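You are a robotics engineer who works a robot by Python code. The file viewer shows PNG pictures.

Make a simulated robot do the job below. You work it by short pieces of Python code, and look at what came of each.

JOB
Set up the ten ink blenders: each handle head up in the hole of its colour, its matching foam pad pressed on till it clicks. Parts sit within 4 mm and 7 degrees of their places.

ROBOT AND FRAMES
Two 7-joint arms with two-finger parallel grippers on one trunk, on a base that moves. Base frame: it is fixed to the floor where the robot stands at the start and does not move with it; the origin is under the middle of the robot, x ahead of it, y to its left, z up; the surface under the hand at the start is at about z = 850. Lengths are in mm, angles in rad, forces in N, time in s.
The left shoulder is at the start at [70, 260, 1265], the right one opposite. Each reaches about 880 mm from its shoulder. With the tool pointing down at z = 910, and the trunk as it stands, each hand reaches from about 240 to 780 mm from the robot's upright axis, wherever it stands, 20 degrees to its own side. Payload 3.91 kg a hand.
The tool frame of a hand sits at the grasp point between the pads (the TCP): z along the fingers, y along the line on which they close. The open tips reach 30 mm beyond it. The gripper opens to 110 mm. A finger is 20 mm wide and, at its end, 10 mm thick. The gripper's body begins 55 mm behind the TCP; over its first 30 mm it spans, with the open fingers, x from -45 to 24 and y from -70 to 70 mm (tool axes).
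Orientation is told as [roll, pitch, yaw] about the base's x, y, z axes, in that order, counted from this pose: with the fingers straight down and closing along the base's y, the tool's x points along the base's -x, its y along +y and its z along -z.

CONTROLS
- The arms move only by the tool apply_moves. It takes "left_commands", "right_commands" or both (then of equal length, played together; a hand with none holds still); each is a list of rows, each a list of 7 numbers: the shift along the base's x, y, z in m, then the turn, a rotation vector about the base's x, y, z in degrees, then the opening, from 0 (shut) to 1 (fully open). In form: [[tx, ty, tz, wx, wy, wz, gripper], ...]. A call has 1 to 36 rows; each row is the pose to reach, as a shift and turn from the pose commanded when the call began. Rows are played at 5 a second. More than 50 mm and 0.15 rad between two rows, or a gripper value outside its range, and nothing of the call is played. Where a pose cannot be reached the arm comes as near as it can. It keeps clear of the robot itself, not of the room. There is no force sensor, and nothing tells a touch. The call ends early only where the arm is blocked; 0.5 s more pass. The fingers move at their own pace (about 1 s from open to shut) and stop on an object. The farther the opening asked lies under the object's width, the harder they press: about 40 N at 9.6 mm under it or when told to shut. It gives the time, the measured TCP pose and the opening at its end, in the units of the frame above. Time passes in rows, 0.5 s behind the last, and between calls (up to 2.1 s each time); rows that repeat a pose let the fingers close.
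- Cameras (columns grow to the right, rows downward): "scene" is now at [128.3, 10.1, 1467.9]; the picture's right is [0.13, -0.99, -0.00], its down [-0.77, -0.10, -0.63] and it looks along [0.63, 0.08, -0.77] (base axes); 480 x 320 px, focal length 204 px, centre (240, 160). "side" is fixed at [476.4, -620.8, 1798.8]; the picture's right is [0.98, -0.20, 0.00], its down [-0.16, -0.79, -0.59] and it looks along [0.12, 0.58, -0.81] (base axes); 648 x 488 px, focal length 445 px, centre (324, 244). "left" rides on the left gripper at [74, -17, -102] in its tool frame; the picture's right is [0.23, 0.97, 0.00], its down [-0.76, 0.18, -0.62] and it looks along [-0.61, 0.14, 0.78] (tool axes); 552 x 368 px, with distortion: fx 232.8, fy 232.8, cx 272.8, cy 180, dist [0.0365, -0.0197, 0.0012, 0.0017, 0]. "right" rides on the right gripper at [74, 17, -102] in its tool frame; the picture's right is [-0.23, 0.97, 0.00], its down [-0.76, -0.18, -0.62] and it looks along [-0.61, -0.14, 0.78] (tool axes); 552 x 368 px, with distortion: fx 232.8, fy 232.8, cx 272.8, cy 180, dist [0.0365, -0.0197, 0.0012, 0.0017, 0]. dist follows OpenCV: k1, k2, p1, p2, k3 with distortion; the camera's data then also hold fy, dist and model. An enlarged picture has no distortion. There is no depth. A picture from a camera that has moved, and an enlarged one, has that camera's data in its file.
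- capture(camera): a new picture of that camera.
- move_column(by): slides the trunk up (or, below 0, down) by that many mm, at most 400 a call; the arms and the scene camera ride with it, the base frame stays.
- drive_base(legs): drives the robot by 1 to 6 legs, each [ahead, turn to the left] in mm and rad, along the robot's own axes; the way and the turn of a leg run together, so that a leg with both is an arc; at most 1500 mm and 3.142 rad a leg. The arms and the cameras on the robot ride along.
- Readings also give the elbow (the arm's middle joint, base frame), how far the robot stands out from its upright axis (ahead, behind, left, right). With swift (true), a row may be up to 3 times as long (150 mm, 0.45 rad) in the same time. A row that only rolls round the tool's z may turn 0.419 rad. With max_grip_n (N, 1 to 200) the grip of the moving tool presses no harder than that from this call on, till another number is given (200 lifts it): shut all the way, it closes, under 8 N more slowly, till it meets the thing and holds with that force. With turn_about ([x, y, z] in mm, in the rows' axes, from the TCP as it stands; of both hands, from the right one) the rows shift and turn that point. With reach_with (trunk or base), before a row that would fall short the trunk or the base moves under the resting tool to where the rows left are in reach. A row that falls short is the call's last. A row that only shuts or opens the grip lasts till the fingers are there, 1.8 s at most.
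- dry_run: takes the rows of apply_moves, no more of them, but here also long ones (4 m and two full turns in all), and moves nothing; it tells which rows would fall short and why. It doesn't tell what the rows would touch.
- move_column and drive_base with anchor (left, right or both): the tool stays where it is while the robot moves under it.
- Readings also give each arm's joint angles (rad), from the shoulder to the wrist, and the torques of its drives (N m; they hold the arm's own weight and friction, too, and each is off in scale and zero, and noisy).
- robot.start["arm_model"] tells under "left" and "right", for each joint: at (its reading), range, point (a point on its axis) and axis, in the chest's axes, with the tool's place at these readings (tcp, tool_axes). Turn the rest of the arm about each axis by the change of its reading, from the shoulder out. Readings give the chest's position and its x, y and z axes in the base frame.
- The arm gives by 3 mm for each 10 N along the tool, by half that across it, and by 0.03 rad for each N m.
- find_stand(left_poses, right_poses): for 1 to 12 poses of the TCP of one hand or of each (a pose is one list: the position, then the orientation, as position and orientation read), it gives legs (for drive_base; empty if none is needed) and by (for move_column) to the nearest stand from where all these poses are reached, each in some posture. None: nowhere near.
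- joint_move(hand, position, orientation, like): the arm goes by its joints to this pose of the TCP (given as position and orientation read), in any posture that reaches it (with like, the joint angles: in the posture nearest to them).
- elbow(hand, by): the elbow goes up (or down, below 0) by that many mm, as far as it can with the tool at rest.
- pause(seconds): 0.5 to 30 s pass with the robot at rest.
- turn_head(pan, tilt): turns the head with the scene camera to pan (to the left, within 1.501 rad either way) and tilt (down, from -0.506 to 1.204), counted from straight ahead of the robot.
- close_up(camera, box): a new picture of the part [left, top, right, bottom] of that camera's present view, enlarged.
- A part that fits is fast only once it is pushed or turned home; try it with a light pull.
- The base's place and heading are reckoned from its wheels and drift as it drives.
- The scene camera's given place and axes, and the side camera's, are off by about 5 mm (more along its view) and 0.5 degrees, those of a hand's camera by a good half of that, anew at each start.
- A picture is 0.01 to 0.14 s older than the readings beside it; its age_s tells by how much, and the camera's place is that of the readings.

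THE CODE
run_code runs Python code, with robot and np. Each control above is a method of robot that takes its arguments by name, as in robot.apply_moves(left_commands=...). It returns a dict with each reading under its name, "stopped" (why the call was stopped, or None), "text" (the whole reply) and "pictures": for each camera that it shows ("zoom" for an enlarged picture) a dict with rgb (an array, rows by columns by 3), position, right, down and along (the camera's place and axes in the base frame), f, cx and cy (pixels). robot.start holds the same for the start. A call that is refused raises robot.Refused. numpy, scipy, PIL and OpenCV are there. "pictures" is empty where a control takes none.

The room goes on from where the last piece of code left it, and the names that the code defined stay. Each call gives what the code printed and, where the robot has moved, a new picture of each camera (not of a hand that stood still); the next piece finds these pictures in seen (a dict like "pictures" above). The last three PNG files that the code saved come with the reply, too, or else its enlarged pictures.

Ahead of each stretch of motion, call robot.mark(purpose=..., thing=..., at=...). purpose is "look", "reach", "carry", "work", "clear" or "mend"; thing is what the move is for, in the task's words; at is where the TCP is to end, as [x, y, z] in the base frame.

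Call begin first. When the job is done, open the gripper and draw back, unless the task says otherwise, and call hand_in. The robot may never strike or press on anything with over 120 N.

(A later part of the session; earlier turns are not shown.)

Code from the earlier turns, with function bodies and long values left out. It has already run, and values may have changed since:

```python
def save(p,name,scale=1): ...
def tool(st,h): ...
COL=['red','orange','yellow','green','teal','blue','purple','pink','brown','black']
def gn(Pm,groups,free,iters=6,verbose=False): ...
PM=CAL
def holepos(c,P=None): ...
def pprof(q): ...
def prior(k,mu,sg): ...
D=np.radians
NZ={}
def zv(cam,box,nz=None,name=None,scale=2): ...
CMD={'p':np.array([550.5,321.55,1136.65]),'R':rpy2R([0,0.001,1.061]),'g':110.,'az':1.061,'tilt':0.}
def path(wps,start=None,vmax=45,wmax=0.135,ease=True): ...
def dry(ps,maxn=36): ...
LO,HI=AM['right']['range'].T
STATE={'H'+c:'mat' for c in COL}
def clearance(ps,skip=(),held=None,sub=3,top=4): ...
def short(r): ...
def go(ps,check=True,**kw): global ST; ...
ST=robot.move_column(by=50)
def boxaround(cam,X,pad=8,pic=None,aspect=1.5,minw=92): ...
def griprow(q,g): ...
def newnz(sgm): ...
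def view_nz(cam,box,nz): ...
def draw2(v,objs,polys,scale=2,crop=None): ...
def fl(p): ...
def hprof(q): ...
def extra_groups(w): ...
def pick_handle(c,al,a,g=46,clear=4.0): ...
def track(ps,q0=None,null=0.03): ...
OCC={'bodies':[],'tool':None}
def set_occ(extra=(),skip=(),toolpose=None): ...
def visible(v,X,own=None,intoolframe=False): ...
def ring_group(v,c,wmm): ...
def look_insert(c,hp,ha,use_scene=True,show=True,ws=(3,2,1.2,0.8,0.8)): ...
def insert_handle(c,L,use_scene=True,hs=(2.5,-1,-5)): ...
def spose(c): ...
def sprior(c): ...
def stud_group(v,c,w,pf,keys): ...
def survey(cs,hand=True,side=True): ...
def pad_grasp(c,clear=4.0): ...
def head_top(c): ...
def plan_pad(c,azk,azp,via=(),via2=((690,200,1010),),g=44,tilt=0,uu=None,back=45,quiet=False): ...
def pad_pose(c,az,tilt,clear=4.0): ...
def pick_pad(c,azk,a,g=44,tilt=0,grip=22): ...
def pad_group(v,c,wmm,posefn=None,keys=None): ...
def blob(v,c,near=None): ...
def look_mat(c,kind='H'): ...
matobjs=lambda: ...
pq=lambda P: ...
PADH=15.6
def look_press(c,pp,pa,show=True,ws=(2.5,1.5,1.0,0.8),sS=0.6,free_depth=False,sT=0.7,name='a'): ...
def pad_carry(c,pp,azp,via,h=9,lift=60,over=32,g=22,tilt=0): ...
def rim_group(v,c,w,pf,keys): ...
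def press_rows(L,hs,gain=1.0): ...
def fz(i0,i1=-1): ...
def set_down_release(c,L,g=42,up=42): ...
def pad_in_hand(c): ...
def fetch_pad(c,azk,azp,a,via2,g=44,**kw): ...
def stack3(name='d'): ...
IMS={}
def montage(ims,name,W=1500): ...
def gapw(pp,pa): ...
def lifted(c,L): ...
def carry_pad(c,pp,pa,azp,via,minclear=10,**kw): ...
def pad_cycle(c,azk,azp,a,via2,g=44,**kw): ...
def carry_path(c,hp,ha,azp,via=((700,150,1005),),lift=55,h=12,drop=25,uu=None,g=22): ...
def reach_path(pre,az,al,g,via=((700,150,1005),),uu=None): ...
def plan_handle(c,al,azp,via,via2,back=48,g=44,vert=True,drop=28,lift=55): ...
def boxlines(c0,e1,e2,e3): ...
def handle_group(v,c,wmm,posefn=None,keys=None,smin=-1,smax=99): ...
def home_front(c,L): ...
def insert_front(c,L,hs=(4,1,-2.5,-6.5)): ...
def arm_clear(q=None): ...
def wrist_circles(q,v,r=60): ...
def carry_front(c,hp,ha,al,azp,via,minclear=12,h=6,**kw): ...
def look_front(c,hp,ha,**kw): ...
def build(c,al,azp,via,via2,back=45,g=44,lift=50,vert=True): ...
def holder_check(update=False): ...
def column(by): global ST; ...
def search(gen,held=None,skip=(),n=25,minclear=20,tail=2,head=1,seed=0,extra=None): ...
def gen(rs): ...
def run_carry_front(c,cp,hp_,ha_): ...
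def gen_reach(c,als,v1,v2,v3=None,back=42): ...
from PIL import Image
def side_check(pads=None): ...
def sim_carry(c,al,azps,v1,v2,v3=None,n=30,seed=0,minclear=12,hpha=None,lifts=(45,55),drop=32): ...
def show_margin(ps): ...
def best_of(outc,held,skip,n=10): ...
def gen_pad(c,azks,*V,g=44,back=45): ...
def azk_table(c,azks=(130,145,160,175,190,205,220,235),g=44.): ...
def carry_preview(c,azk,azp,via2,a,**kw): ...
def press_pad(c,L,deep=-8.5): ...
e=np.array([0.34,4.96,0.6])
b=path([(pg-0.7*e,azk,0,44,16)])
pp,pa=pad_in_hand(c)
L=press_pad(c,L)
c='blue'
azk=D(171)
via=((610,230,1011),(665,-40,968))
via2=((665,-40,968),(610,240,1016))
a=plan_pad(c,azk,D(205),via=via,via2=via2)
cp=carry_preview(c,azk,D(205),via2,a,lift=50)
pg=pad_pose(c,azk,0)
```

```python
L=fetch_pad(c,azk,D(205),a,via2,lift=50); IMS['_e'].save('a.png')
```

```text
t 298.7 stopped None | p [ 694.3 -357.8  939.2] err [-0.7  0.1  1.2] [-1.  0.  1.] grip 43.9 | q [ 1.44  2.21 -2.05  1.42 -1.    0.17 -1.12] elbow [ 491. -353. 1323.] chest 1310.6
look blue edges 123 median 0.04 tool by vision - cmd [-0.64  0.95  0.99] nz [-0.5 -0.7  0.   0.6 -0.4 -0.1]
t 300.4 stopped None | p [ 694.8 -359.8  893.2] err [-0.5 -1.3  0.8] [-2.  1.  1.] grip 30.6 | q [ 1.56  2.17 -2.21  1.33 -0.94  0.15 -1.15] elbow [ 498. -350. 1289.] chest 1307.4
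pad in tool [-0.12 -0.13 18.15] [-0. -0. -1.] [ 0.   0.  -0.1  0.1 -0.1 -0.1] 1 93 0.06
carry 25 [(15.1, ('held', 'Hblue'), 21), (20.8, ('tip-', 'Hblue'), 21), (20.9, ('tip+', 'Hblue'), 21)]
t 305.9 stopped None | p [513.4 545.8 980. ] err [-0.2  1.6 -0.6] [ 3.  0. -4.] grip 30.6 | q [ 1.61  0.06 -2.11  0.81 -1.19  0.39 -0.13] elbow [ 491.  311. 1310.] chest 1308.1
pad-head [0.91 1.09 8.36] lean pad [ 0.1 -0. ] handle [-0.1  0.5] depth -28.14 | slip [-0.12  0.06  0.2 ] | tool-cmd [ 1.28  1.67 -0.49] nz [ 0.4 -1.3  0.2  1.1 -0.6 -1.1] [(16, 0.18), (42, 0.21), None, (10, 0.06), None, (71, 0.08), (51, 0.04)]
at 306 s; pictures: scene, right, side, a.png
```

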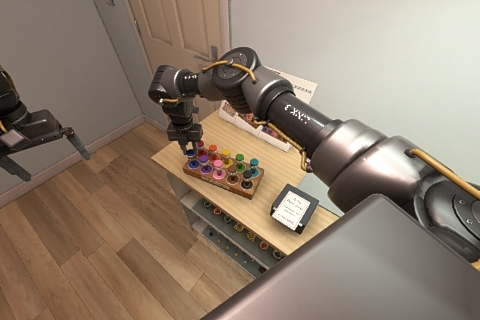

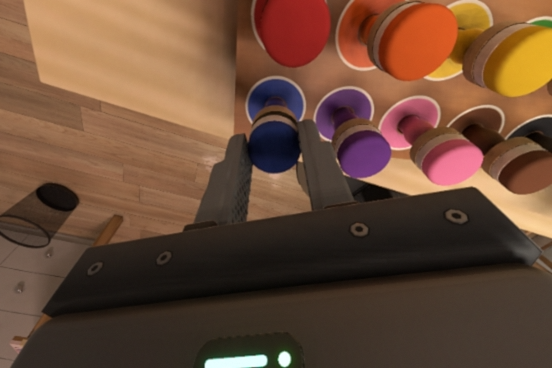

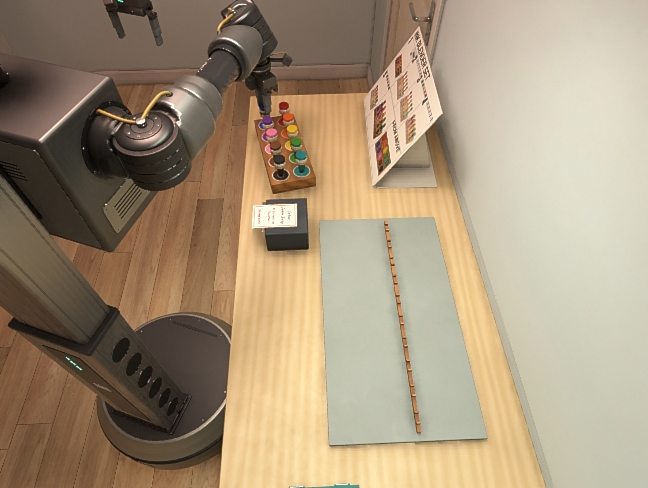

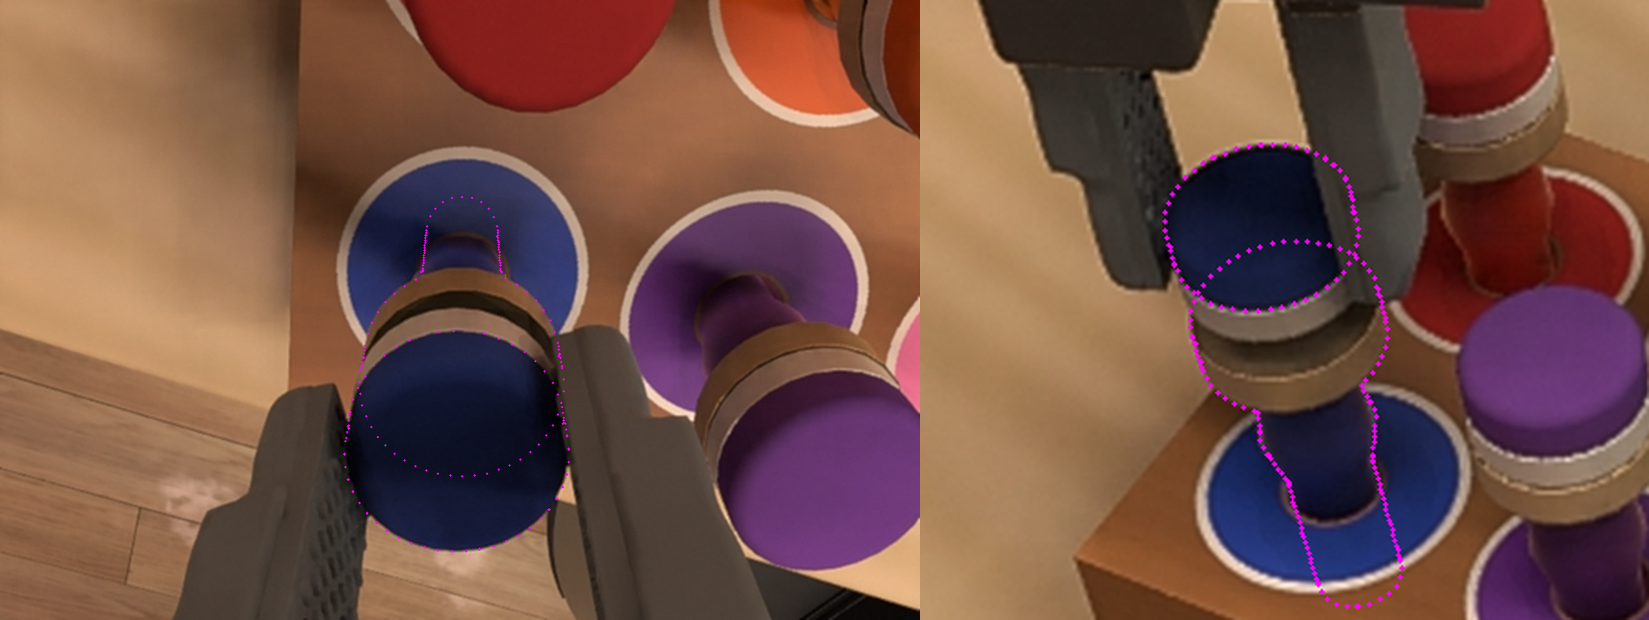

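```python
L=press_pad(c,L)
if L['holds']: set_down_release(c,L)
```

```text
t 307.0 stopped None | p [512.8 544.9 972.8] err [0.1 1.8 0.5] [ 3.  0. -4.] grip 30.6 | q [ 1.6   0.08 -2.1   0.83 -1.18  0.37 -0.12] elbow [ 493.  310. 1308.] chest 1308.1
pad-head [-0.19 -0.12  1.49] lean pad [0.2 0. ] handle [-1.2 -0.6] depth -28.13 | slip [-0.05 -0.04  0.13] | tool-cmd [0.26 0.59 1.12] nz [-0.1 -0.9 -0.2  0.6 -1.1 -0.7] [(18, 0.13), (27, 0.17), None, (10, 0.05), None, (73, 0.09), (50, 0.05)]
t 308.0 stopped None | p [512.5 543.8 971.1] err [-0.2  0.7  8.8] [ 7. -5. -5.] grip 30.6 | q [ 1.6   0.07 -2.1   0.82 -1.18  0.36 -0.12] elbow [ 495.  311. 1304.] chest 1308.5
force 21.1
pad-head [-0.09 -0.03  0.2 ] lean pad [ 0.  -0.2] handle [-1.5 -0.7] depth -28.24 | slip [-0.05 -0.01  0.01] | tool-cmd [-0.12  0.36  9.72] nz [-0.9 -0.   0.3  0.8 -1.6 -1.3] [(15, 0.07), (24, 0.25), None, None, None, (79, 0.12), (49, 0.04)]
t 309.0 stopped None | p [513.1 544.6 978.4] err [0.4 1.5 0.6] [ 1. -2. -4.] grip 30.6 | q [ 1.61  0.08 -2.09  0.83 -1.2   0.37 -0.12] elbow [ 492.  312. 1306.] chest 1307.9
pad-head [0.22 0.06 0.57] lean pad [0.1 0.1] handle [-1.7 -0.4] depth -21.99 | slip [-0.01  0.   -0.02] | tool-cmd [0.4  1.11 0.79] nz [ 1.2  0.7 -0.  -0.1 -1.5 -0.2] [(17, 0.15), (23, 0.19), None, (9, 0.26), None, (80, 0.12), (55, 0.04)]
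joint width: set on 1.98 pressed 0.72 pulled 0.76 lifted 6.4 HOLDS True
t 309.6 stopped None | p [513.6 544.6 972.4] err [0.1 1.4 1.9] [ 0. -1. -3.] grip 30.6 | q [ 1.6   0.07 -2.1   0.82 -1.19  0.37 -0.13] elbow [ 490.  312. 1304.] chest 1308.0
t 311.0 stopped None | p [ 514.3  543.2 1013.1] err [0.8 0.  0.6] [ 3. -1. -4.] grip 41.3 | q [ 1.67  0.09 -2.07  0.87 -1.24  0.38 -0.12] elbow [ 499.  308. 1330.] chest 1307.9
at 311 s; pictures: scene, right, side, d.png
```

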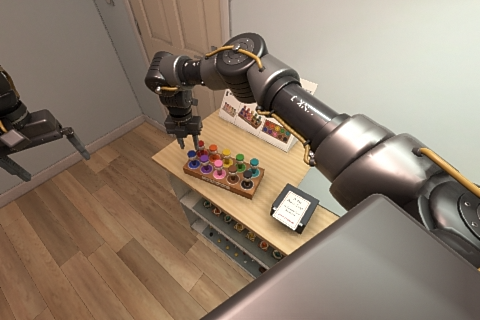

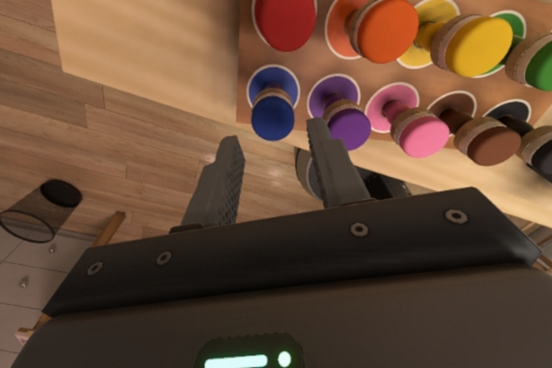

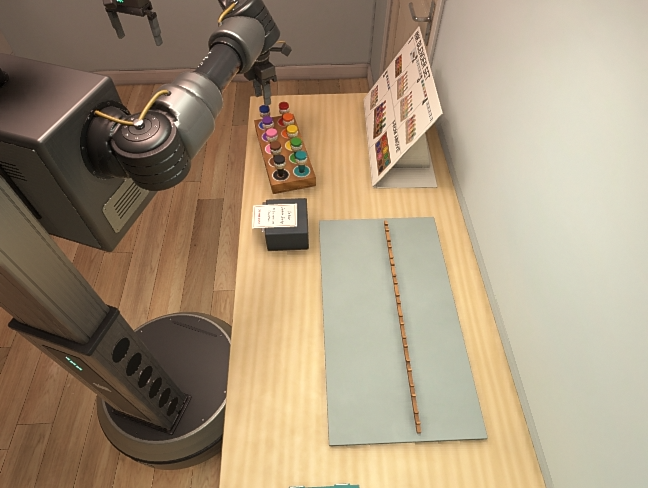

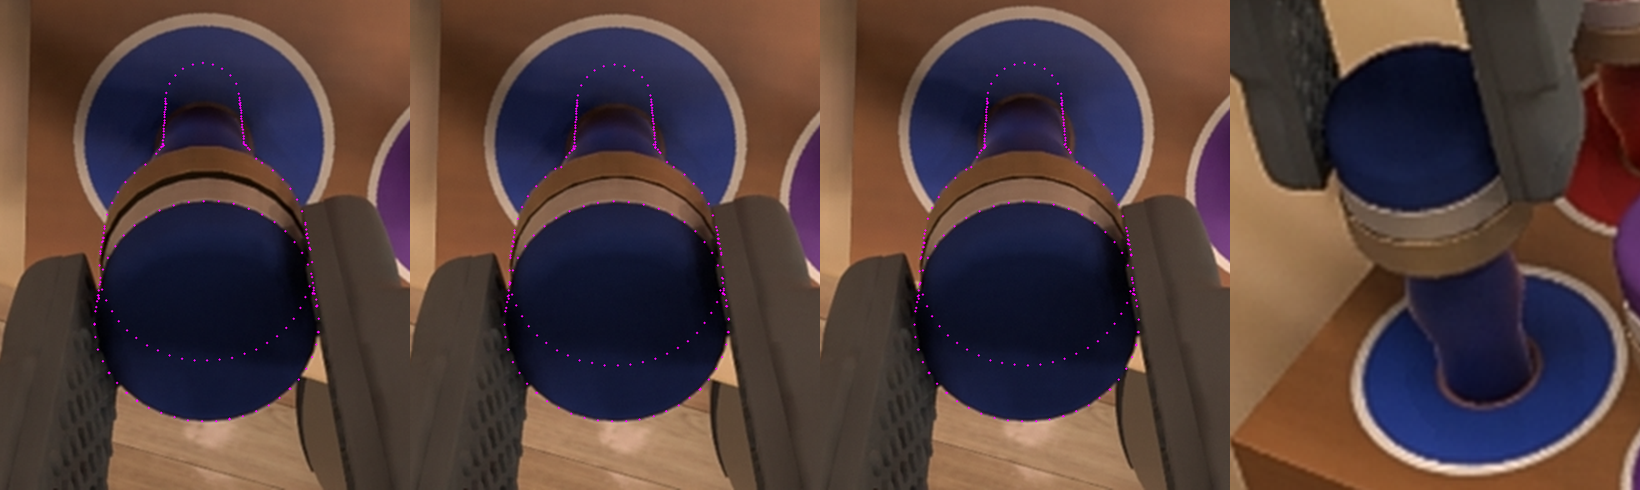

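```python
def final_survey():
    k2=newnz([0.8,0.8,0.8,2,2,2]); X=np.array([holepos(k)+[0,0,z] for k in COL for z in(0,68)])
    vs=[view_nz('scene',boxaround('scene',X,pad=6),k2),zv('side',boxaround('side',X,pad=6))]
    B0=PM['B'].copy(); pb=prior('B',B0,[3,3,0.05,0.02])
    def padfn(k):
        def f(P):
            p,a=spose(k)(P); return p+(P['HQ'][8]+0.3+PADH)*a,a
        return f
    for w in (2.5,1.5,1.0,0.8):
        set_occ(toolpose=(*tool(ST,'right'),ST['right_grip_width']))
        G=[ring_group(v,k,w) for v in vs for k in COL]+[handle_group(v,k,w,spose(k),['S'+k,'B'],29,70) for v in vs for k in COL]+[pad_group(v,k,w,padfn(k),['S'+k,'B']) for v in vs for k in COL]
        sd=gn(PM,[g for g in G if g]+[NZ[k2],pb]+[prior('S'+k,np.array([0,0,-28.,0,0]),[0.7,0.7,3,0.05,0.05]) for k in COL],[k2,'B']+['S'+k for k in COL],3)
    print('holder moved',(PM['B']-B0).round(3))
    for k in COL:
        top,a=padfn(k)(PM); print(f"{k:7s} depth {PM['S'+k][2]:.1f} lean {np.degrees(np.hypot(*PM['S'+k][3:])):.1f} deg  pad top off axis {np.hypot(*(top-holepos(k))[:2]):.1f} mm  z {top[2]:.1f}",sd['S'+k])
    OCC.update(bodies=[],tool=None)
    ob=[(*spose(k)(PM),hprof(PM['HQ'])) for k in COL]+[(*padfn(k)(PM),pprof(PM['PQ'])) for k in COL]
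    montage([draw2(v,ob,[]) for v in vs],'a'); save(vs[0],'b.png',3); PM['B'][:]=B0
final_survey()
```

```text
holder moved [-0.016  0.033  0.002  0.   ]
red     depth -27.9 lean 0.5 deg  pad top off axis 0.6 mm  z 954.0 [0.311 0.426 0.257 0.006 0.008]
orange  depth -27.7 lean 0.7 deg  pad top off axis 1.1 mm  z 954.2 [0.249 0.341 0.245 0.005 0.007]
yellow  depth -27.9 lean 0.4 deg  pad top off axis 0.8 mm  z 954.0 [0.227 0.289 0.236 0.005 0.006]
green   depth -27.9 lean 0.5 deg  pad top off axis 0.5 mm  z 954.0 [0.18  0.31  0.216 0.004 0.006]
teal    depth -27.8 lean 0.2 deg  pad top off axis 1.0 mm  z 954.1 [0.249 0.261 0.203 0.005 0.005]
blue    depth -28.0 lean 0.4 deg  pad top off axis 0.9 mm  z 953.9 [0.324 0.426 0.269 0.006 0.009]
purple  depth -27.5 lean 0.4 deg  pad top off axis 1.0 mm  z 954.4 [0.282 0.37  0.264 0.006 0.008]
pink    depth -27.6 lean 0.7 deg  pad top off axis 1.1 mm  z 954.3 [0.29  0.361 0.25  0.006 0.008]
brown   depth -27.9 lean 0.4 deg  pad top off axis 0.6 mm  z 954.0 [0.261 0.318 0.236 0.006 0.006]
black   depth -27.7 lean 0.4 deg  pad top off axis 1.0 mm  z 954.2 [0.225 0.274 0.223 0.005 0.006]
at 311 s; pictures: a.png, b.png
```

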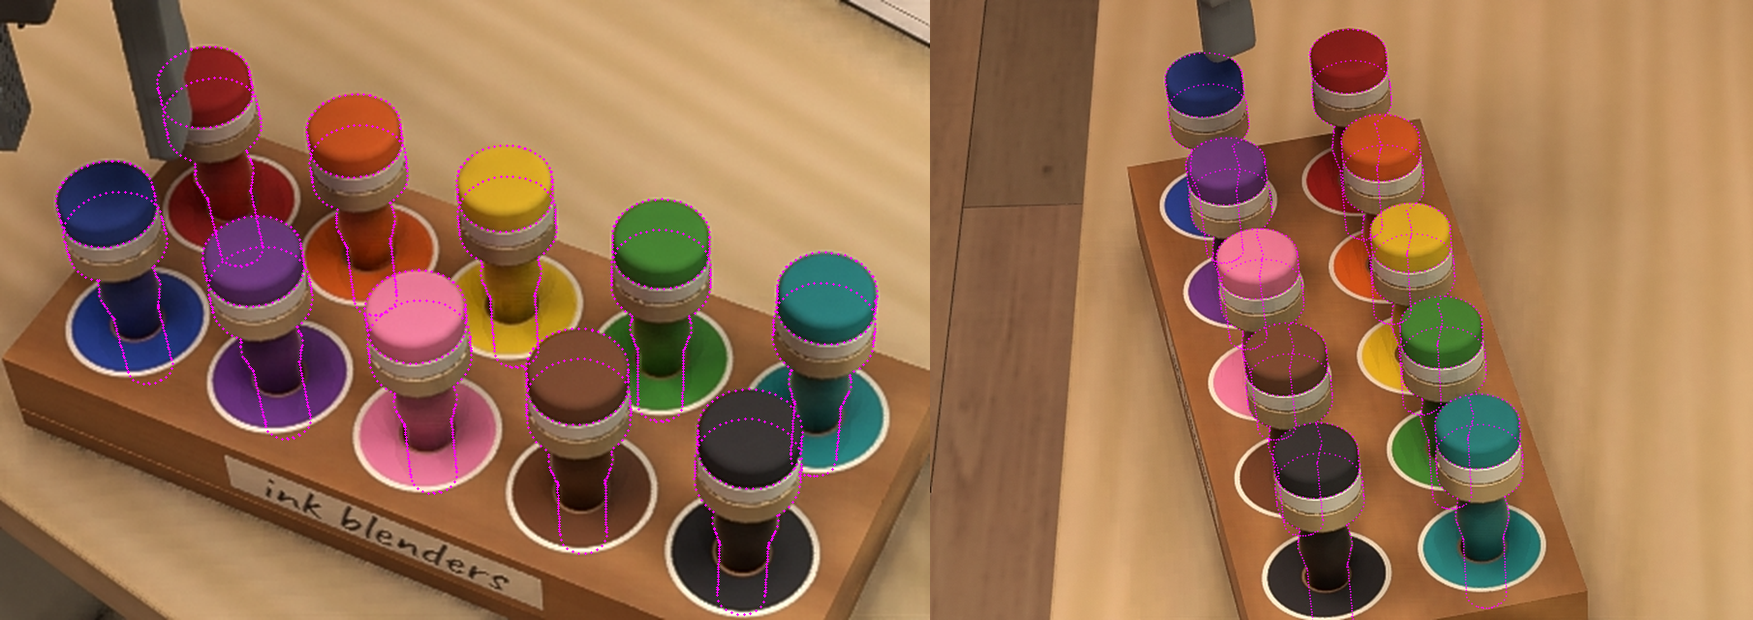

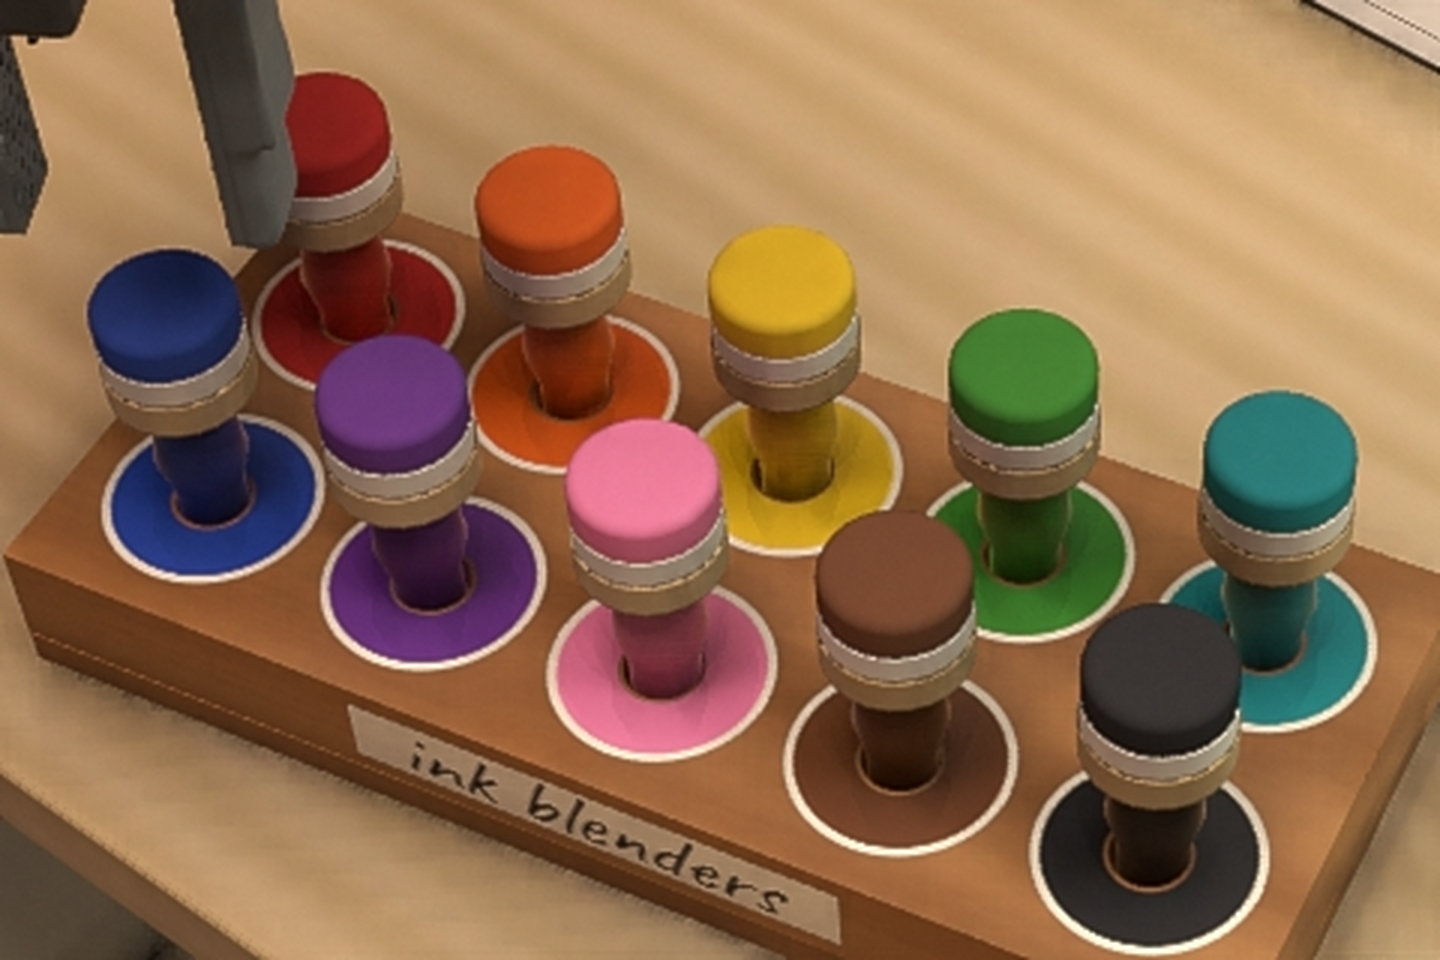

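```python
best=None
for end,tl in (((440,500,1100),0),((450,510,1090),0),((440,500,1100),-15),((440,500,1100),15),((440,520,1070),0),((420,520,1050),0)):
    ps=path([(CMD['p']+[-15,-8,40],CMD['az'],D(tl)*0.3,70),(np.array(end,float),CMD['az'],D(tl),110)])
    t=dry(ps)['text']; ok='fall short' not in t; Q,er=track(ps); mg=np.minimum(Q-LO,HI-Q).min()
    print(end,tl,len(ps),ok,round(mg,2),clearance(ps,top=1))
    if ok and best is None and mg>0.02: best=ps
robot.mark(purpose='clear',thing='ink blenders',at=fl(best[-1]['p'])); go(best+[best[-1]])
```

```text
(440, 500, 1100) 0 3 True 0.11 [(42.5, ('tip+', 'Ppurple'), 0)]
(450, 510, 1090) 0 3 True 0.13 [(41.0, ('tip+', 'Ppurple'), 0)]
(440, 500, 1100) -15 3 True 0.09 [(42.7, ('tip+', 'Ppurple'), 0)]
(440, 500, 1100) 15 3 True 0.09 [(42.3, ('tip+', 'Ppurple'), 0)]
(440, 520, 1070) 0 3 True 0.15 [(40.8, ('tip+', 'Ppurple'), 0)]
(420, 520, 1050) 0 3 True 0.16 [(42.4, ('tip+', 'Ppurple'), 0)]
t 312.3 stopped None | p [ 439.3  502.2 1100.9] err [-0.7  2.2  0.9] [-1.  3.  4.] grip 110.0 | q [ 1.9   0.17 -2.01  1.39 -1.25  0.39  0.26] elbow [ 514.  279. 1421.] chest 1308.8
at 312 s; pictures: scene, right, side
```

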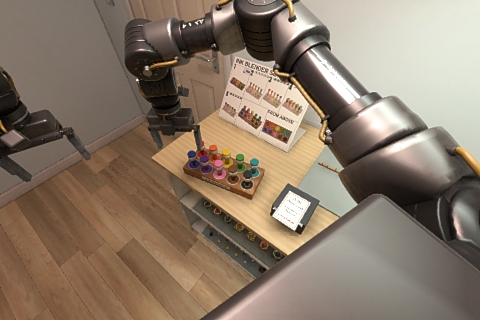

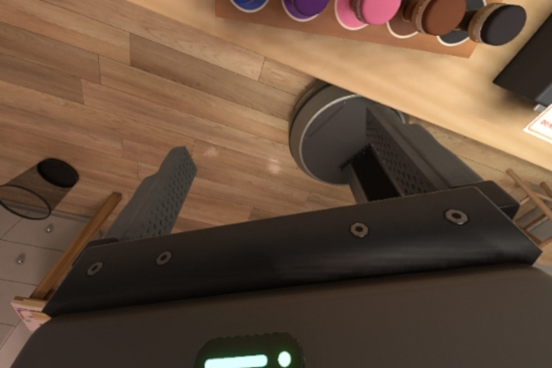

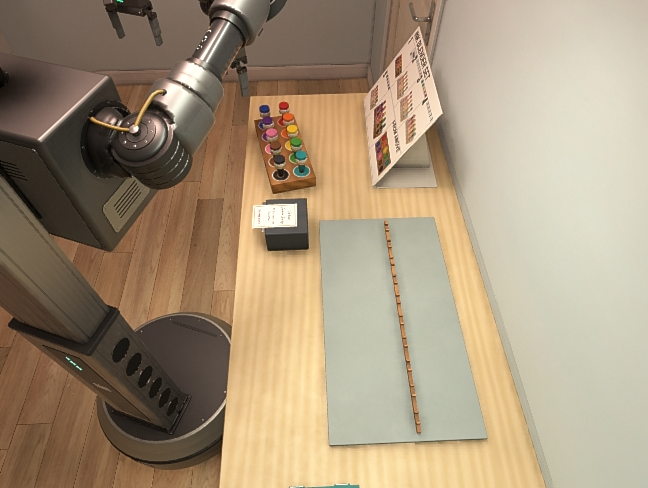

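```python
final_survey()
s0=robot.start['pictures']['side']['rgb']; s1=robot.capture(camera='side')['pictures']['side']['rgb']
Image.fromarray(np.hstack([s0,s1])).resize((1944,732),Image.LANCZOS).save('c.png')
```

```text
holder moved [-0.013  0.036  0.004  0.   ]
red     depth -27.9 lean 0.2 deg  pad top off axis 0.6 mm  z 954.0 [0.224 0.404 0.247 0.005 0.008]
orange  depth -27.7 lean 0.7 deg  pad top off axis 1.1 mm  z 954.2 [0.278 0.323 0.25  0.005 0.007]
yellow  depth -27.9 lean 0.4 deg  pad top off axis 0.8 mm  z 954.0 [0.227 0.314 0.246 0.005 0.007]
green   depth -27.8 lean 0.6 deg  pad top off axis 0.6 mm  z 954.1 [0.186 0.323 0.216 0.004 0.006]
teal    depth -27.8 lean 0.2 deg  pad top off axis 0.9 mm  z 954.1 [0.232 0.3   0.202 0.005 0.006]
blue    depth -28.0 lean 0.4 deg  pad top off axis 0.9 mm  z 953.9 [0.342 0.457 0.262 0.007 0.009]
purple  depth -27.7 lean 0.6 deg  pad top off axis 1.1 mm  z 954.2 [0.324 0.356 0.275 0.007 0.007]
pink    depth -27.6 lean 0.6 deg  pad top off axis 1.1 mm  z 954.3 [0.322 0.357 0.238 0.006 0.008]
brown   depth -28.0 lean 0.5 deg  pad top off axis 0.6 mm  z 953.9 [0.262 0.311 0.251 0.006 0.006]
black   depth -27.7 lean 0.4 deg  pad top off axis 1.0 mm  z 954.2 [0.225 0.289 0.224 0.005 0.006]
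at 312 s; pictures: a.png, b.png, c.png
```

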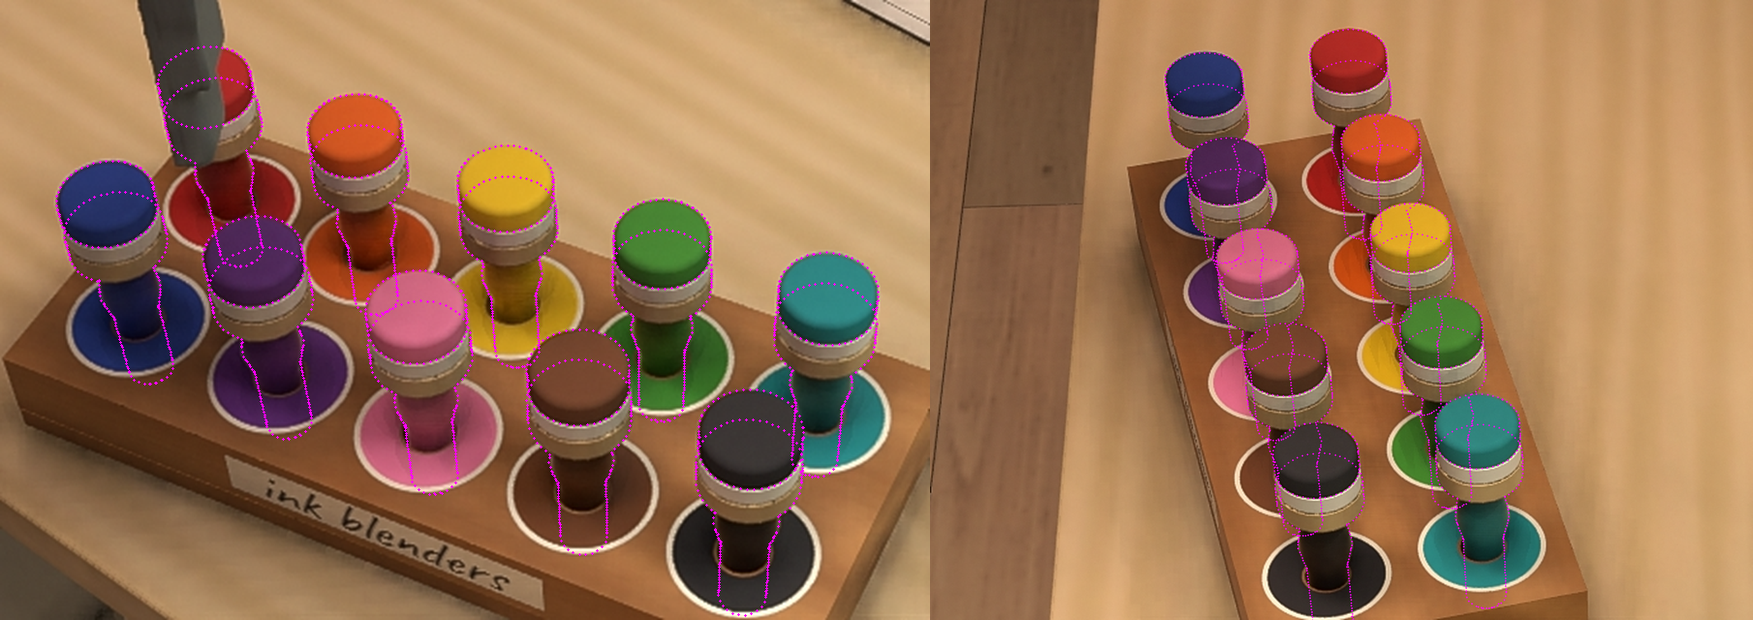

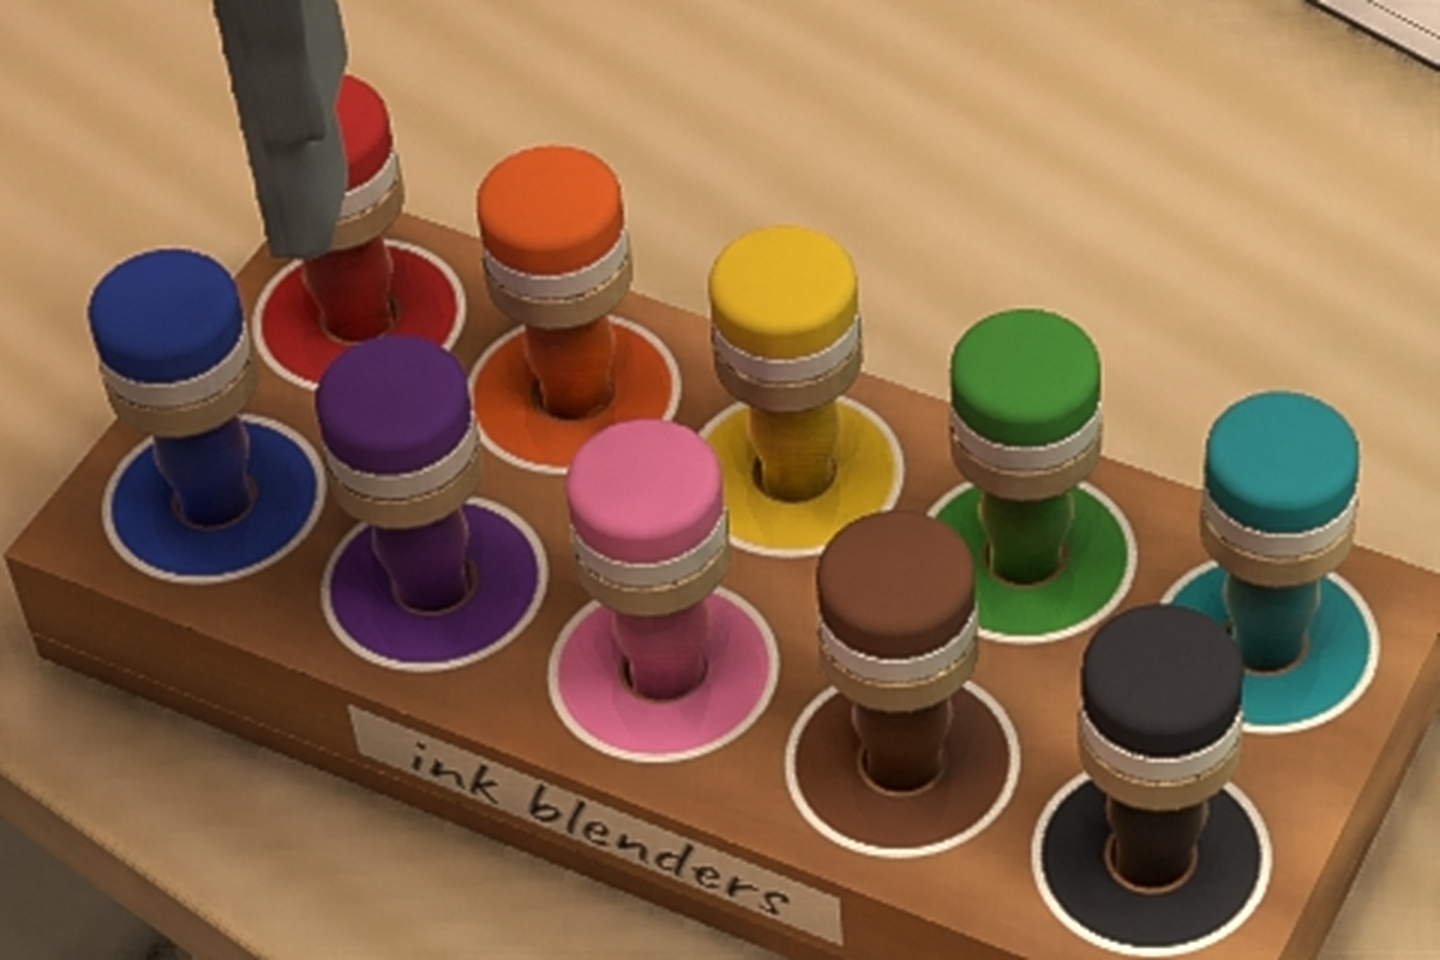

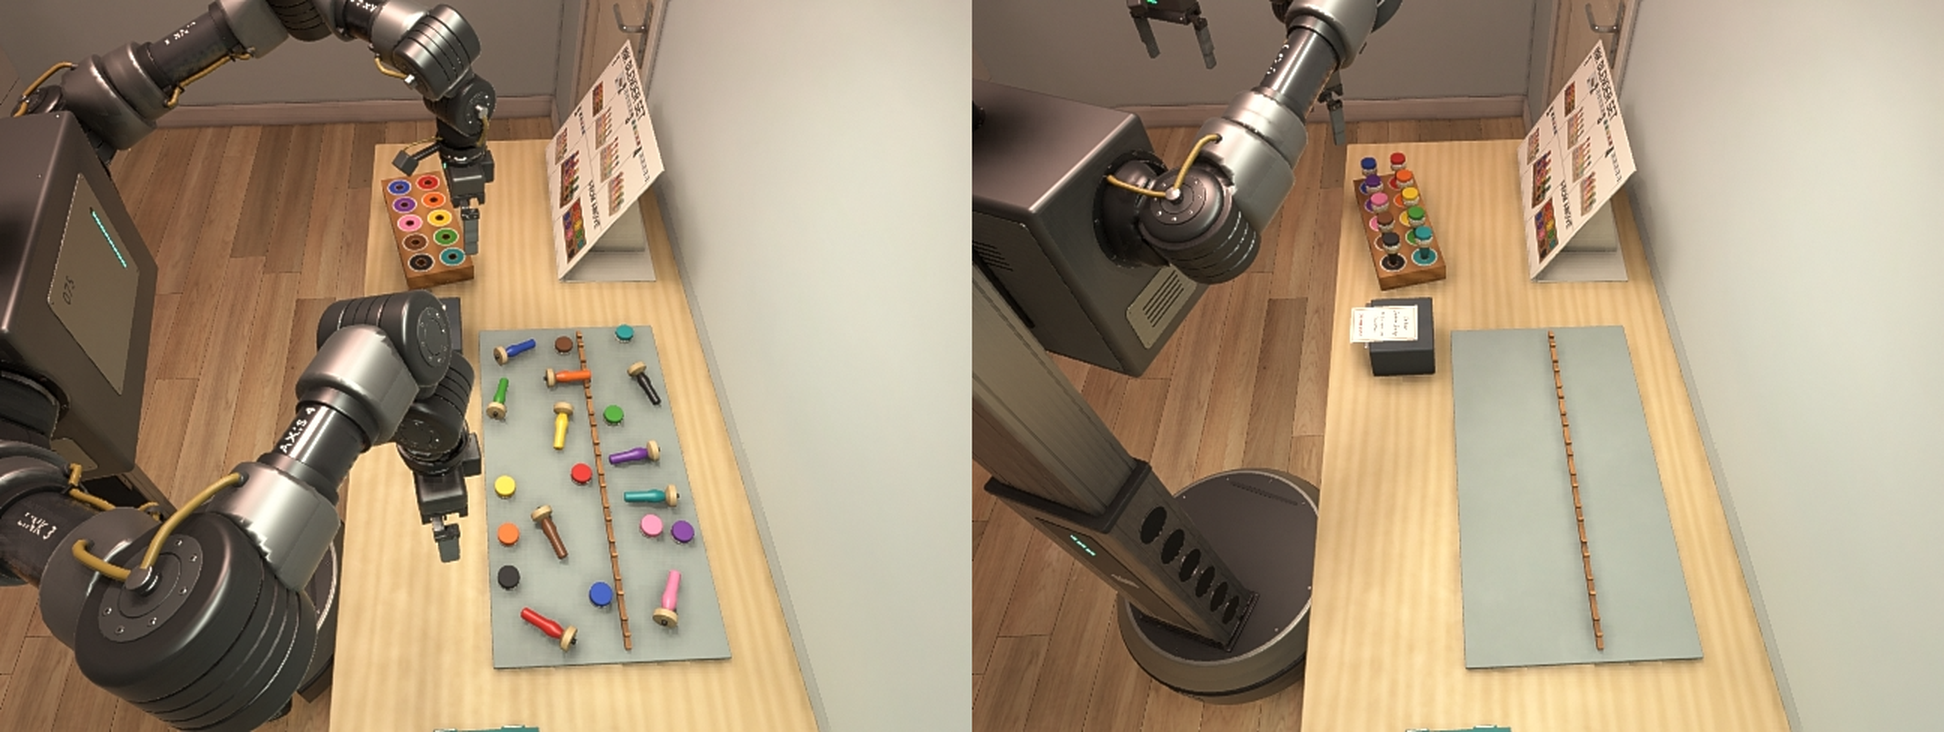

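Request:
hand_in()

```text
Handed in.
```

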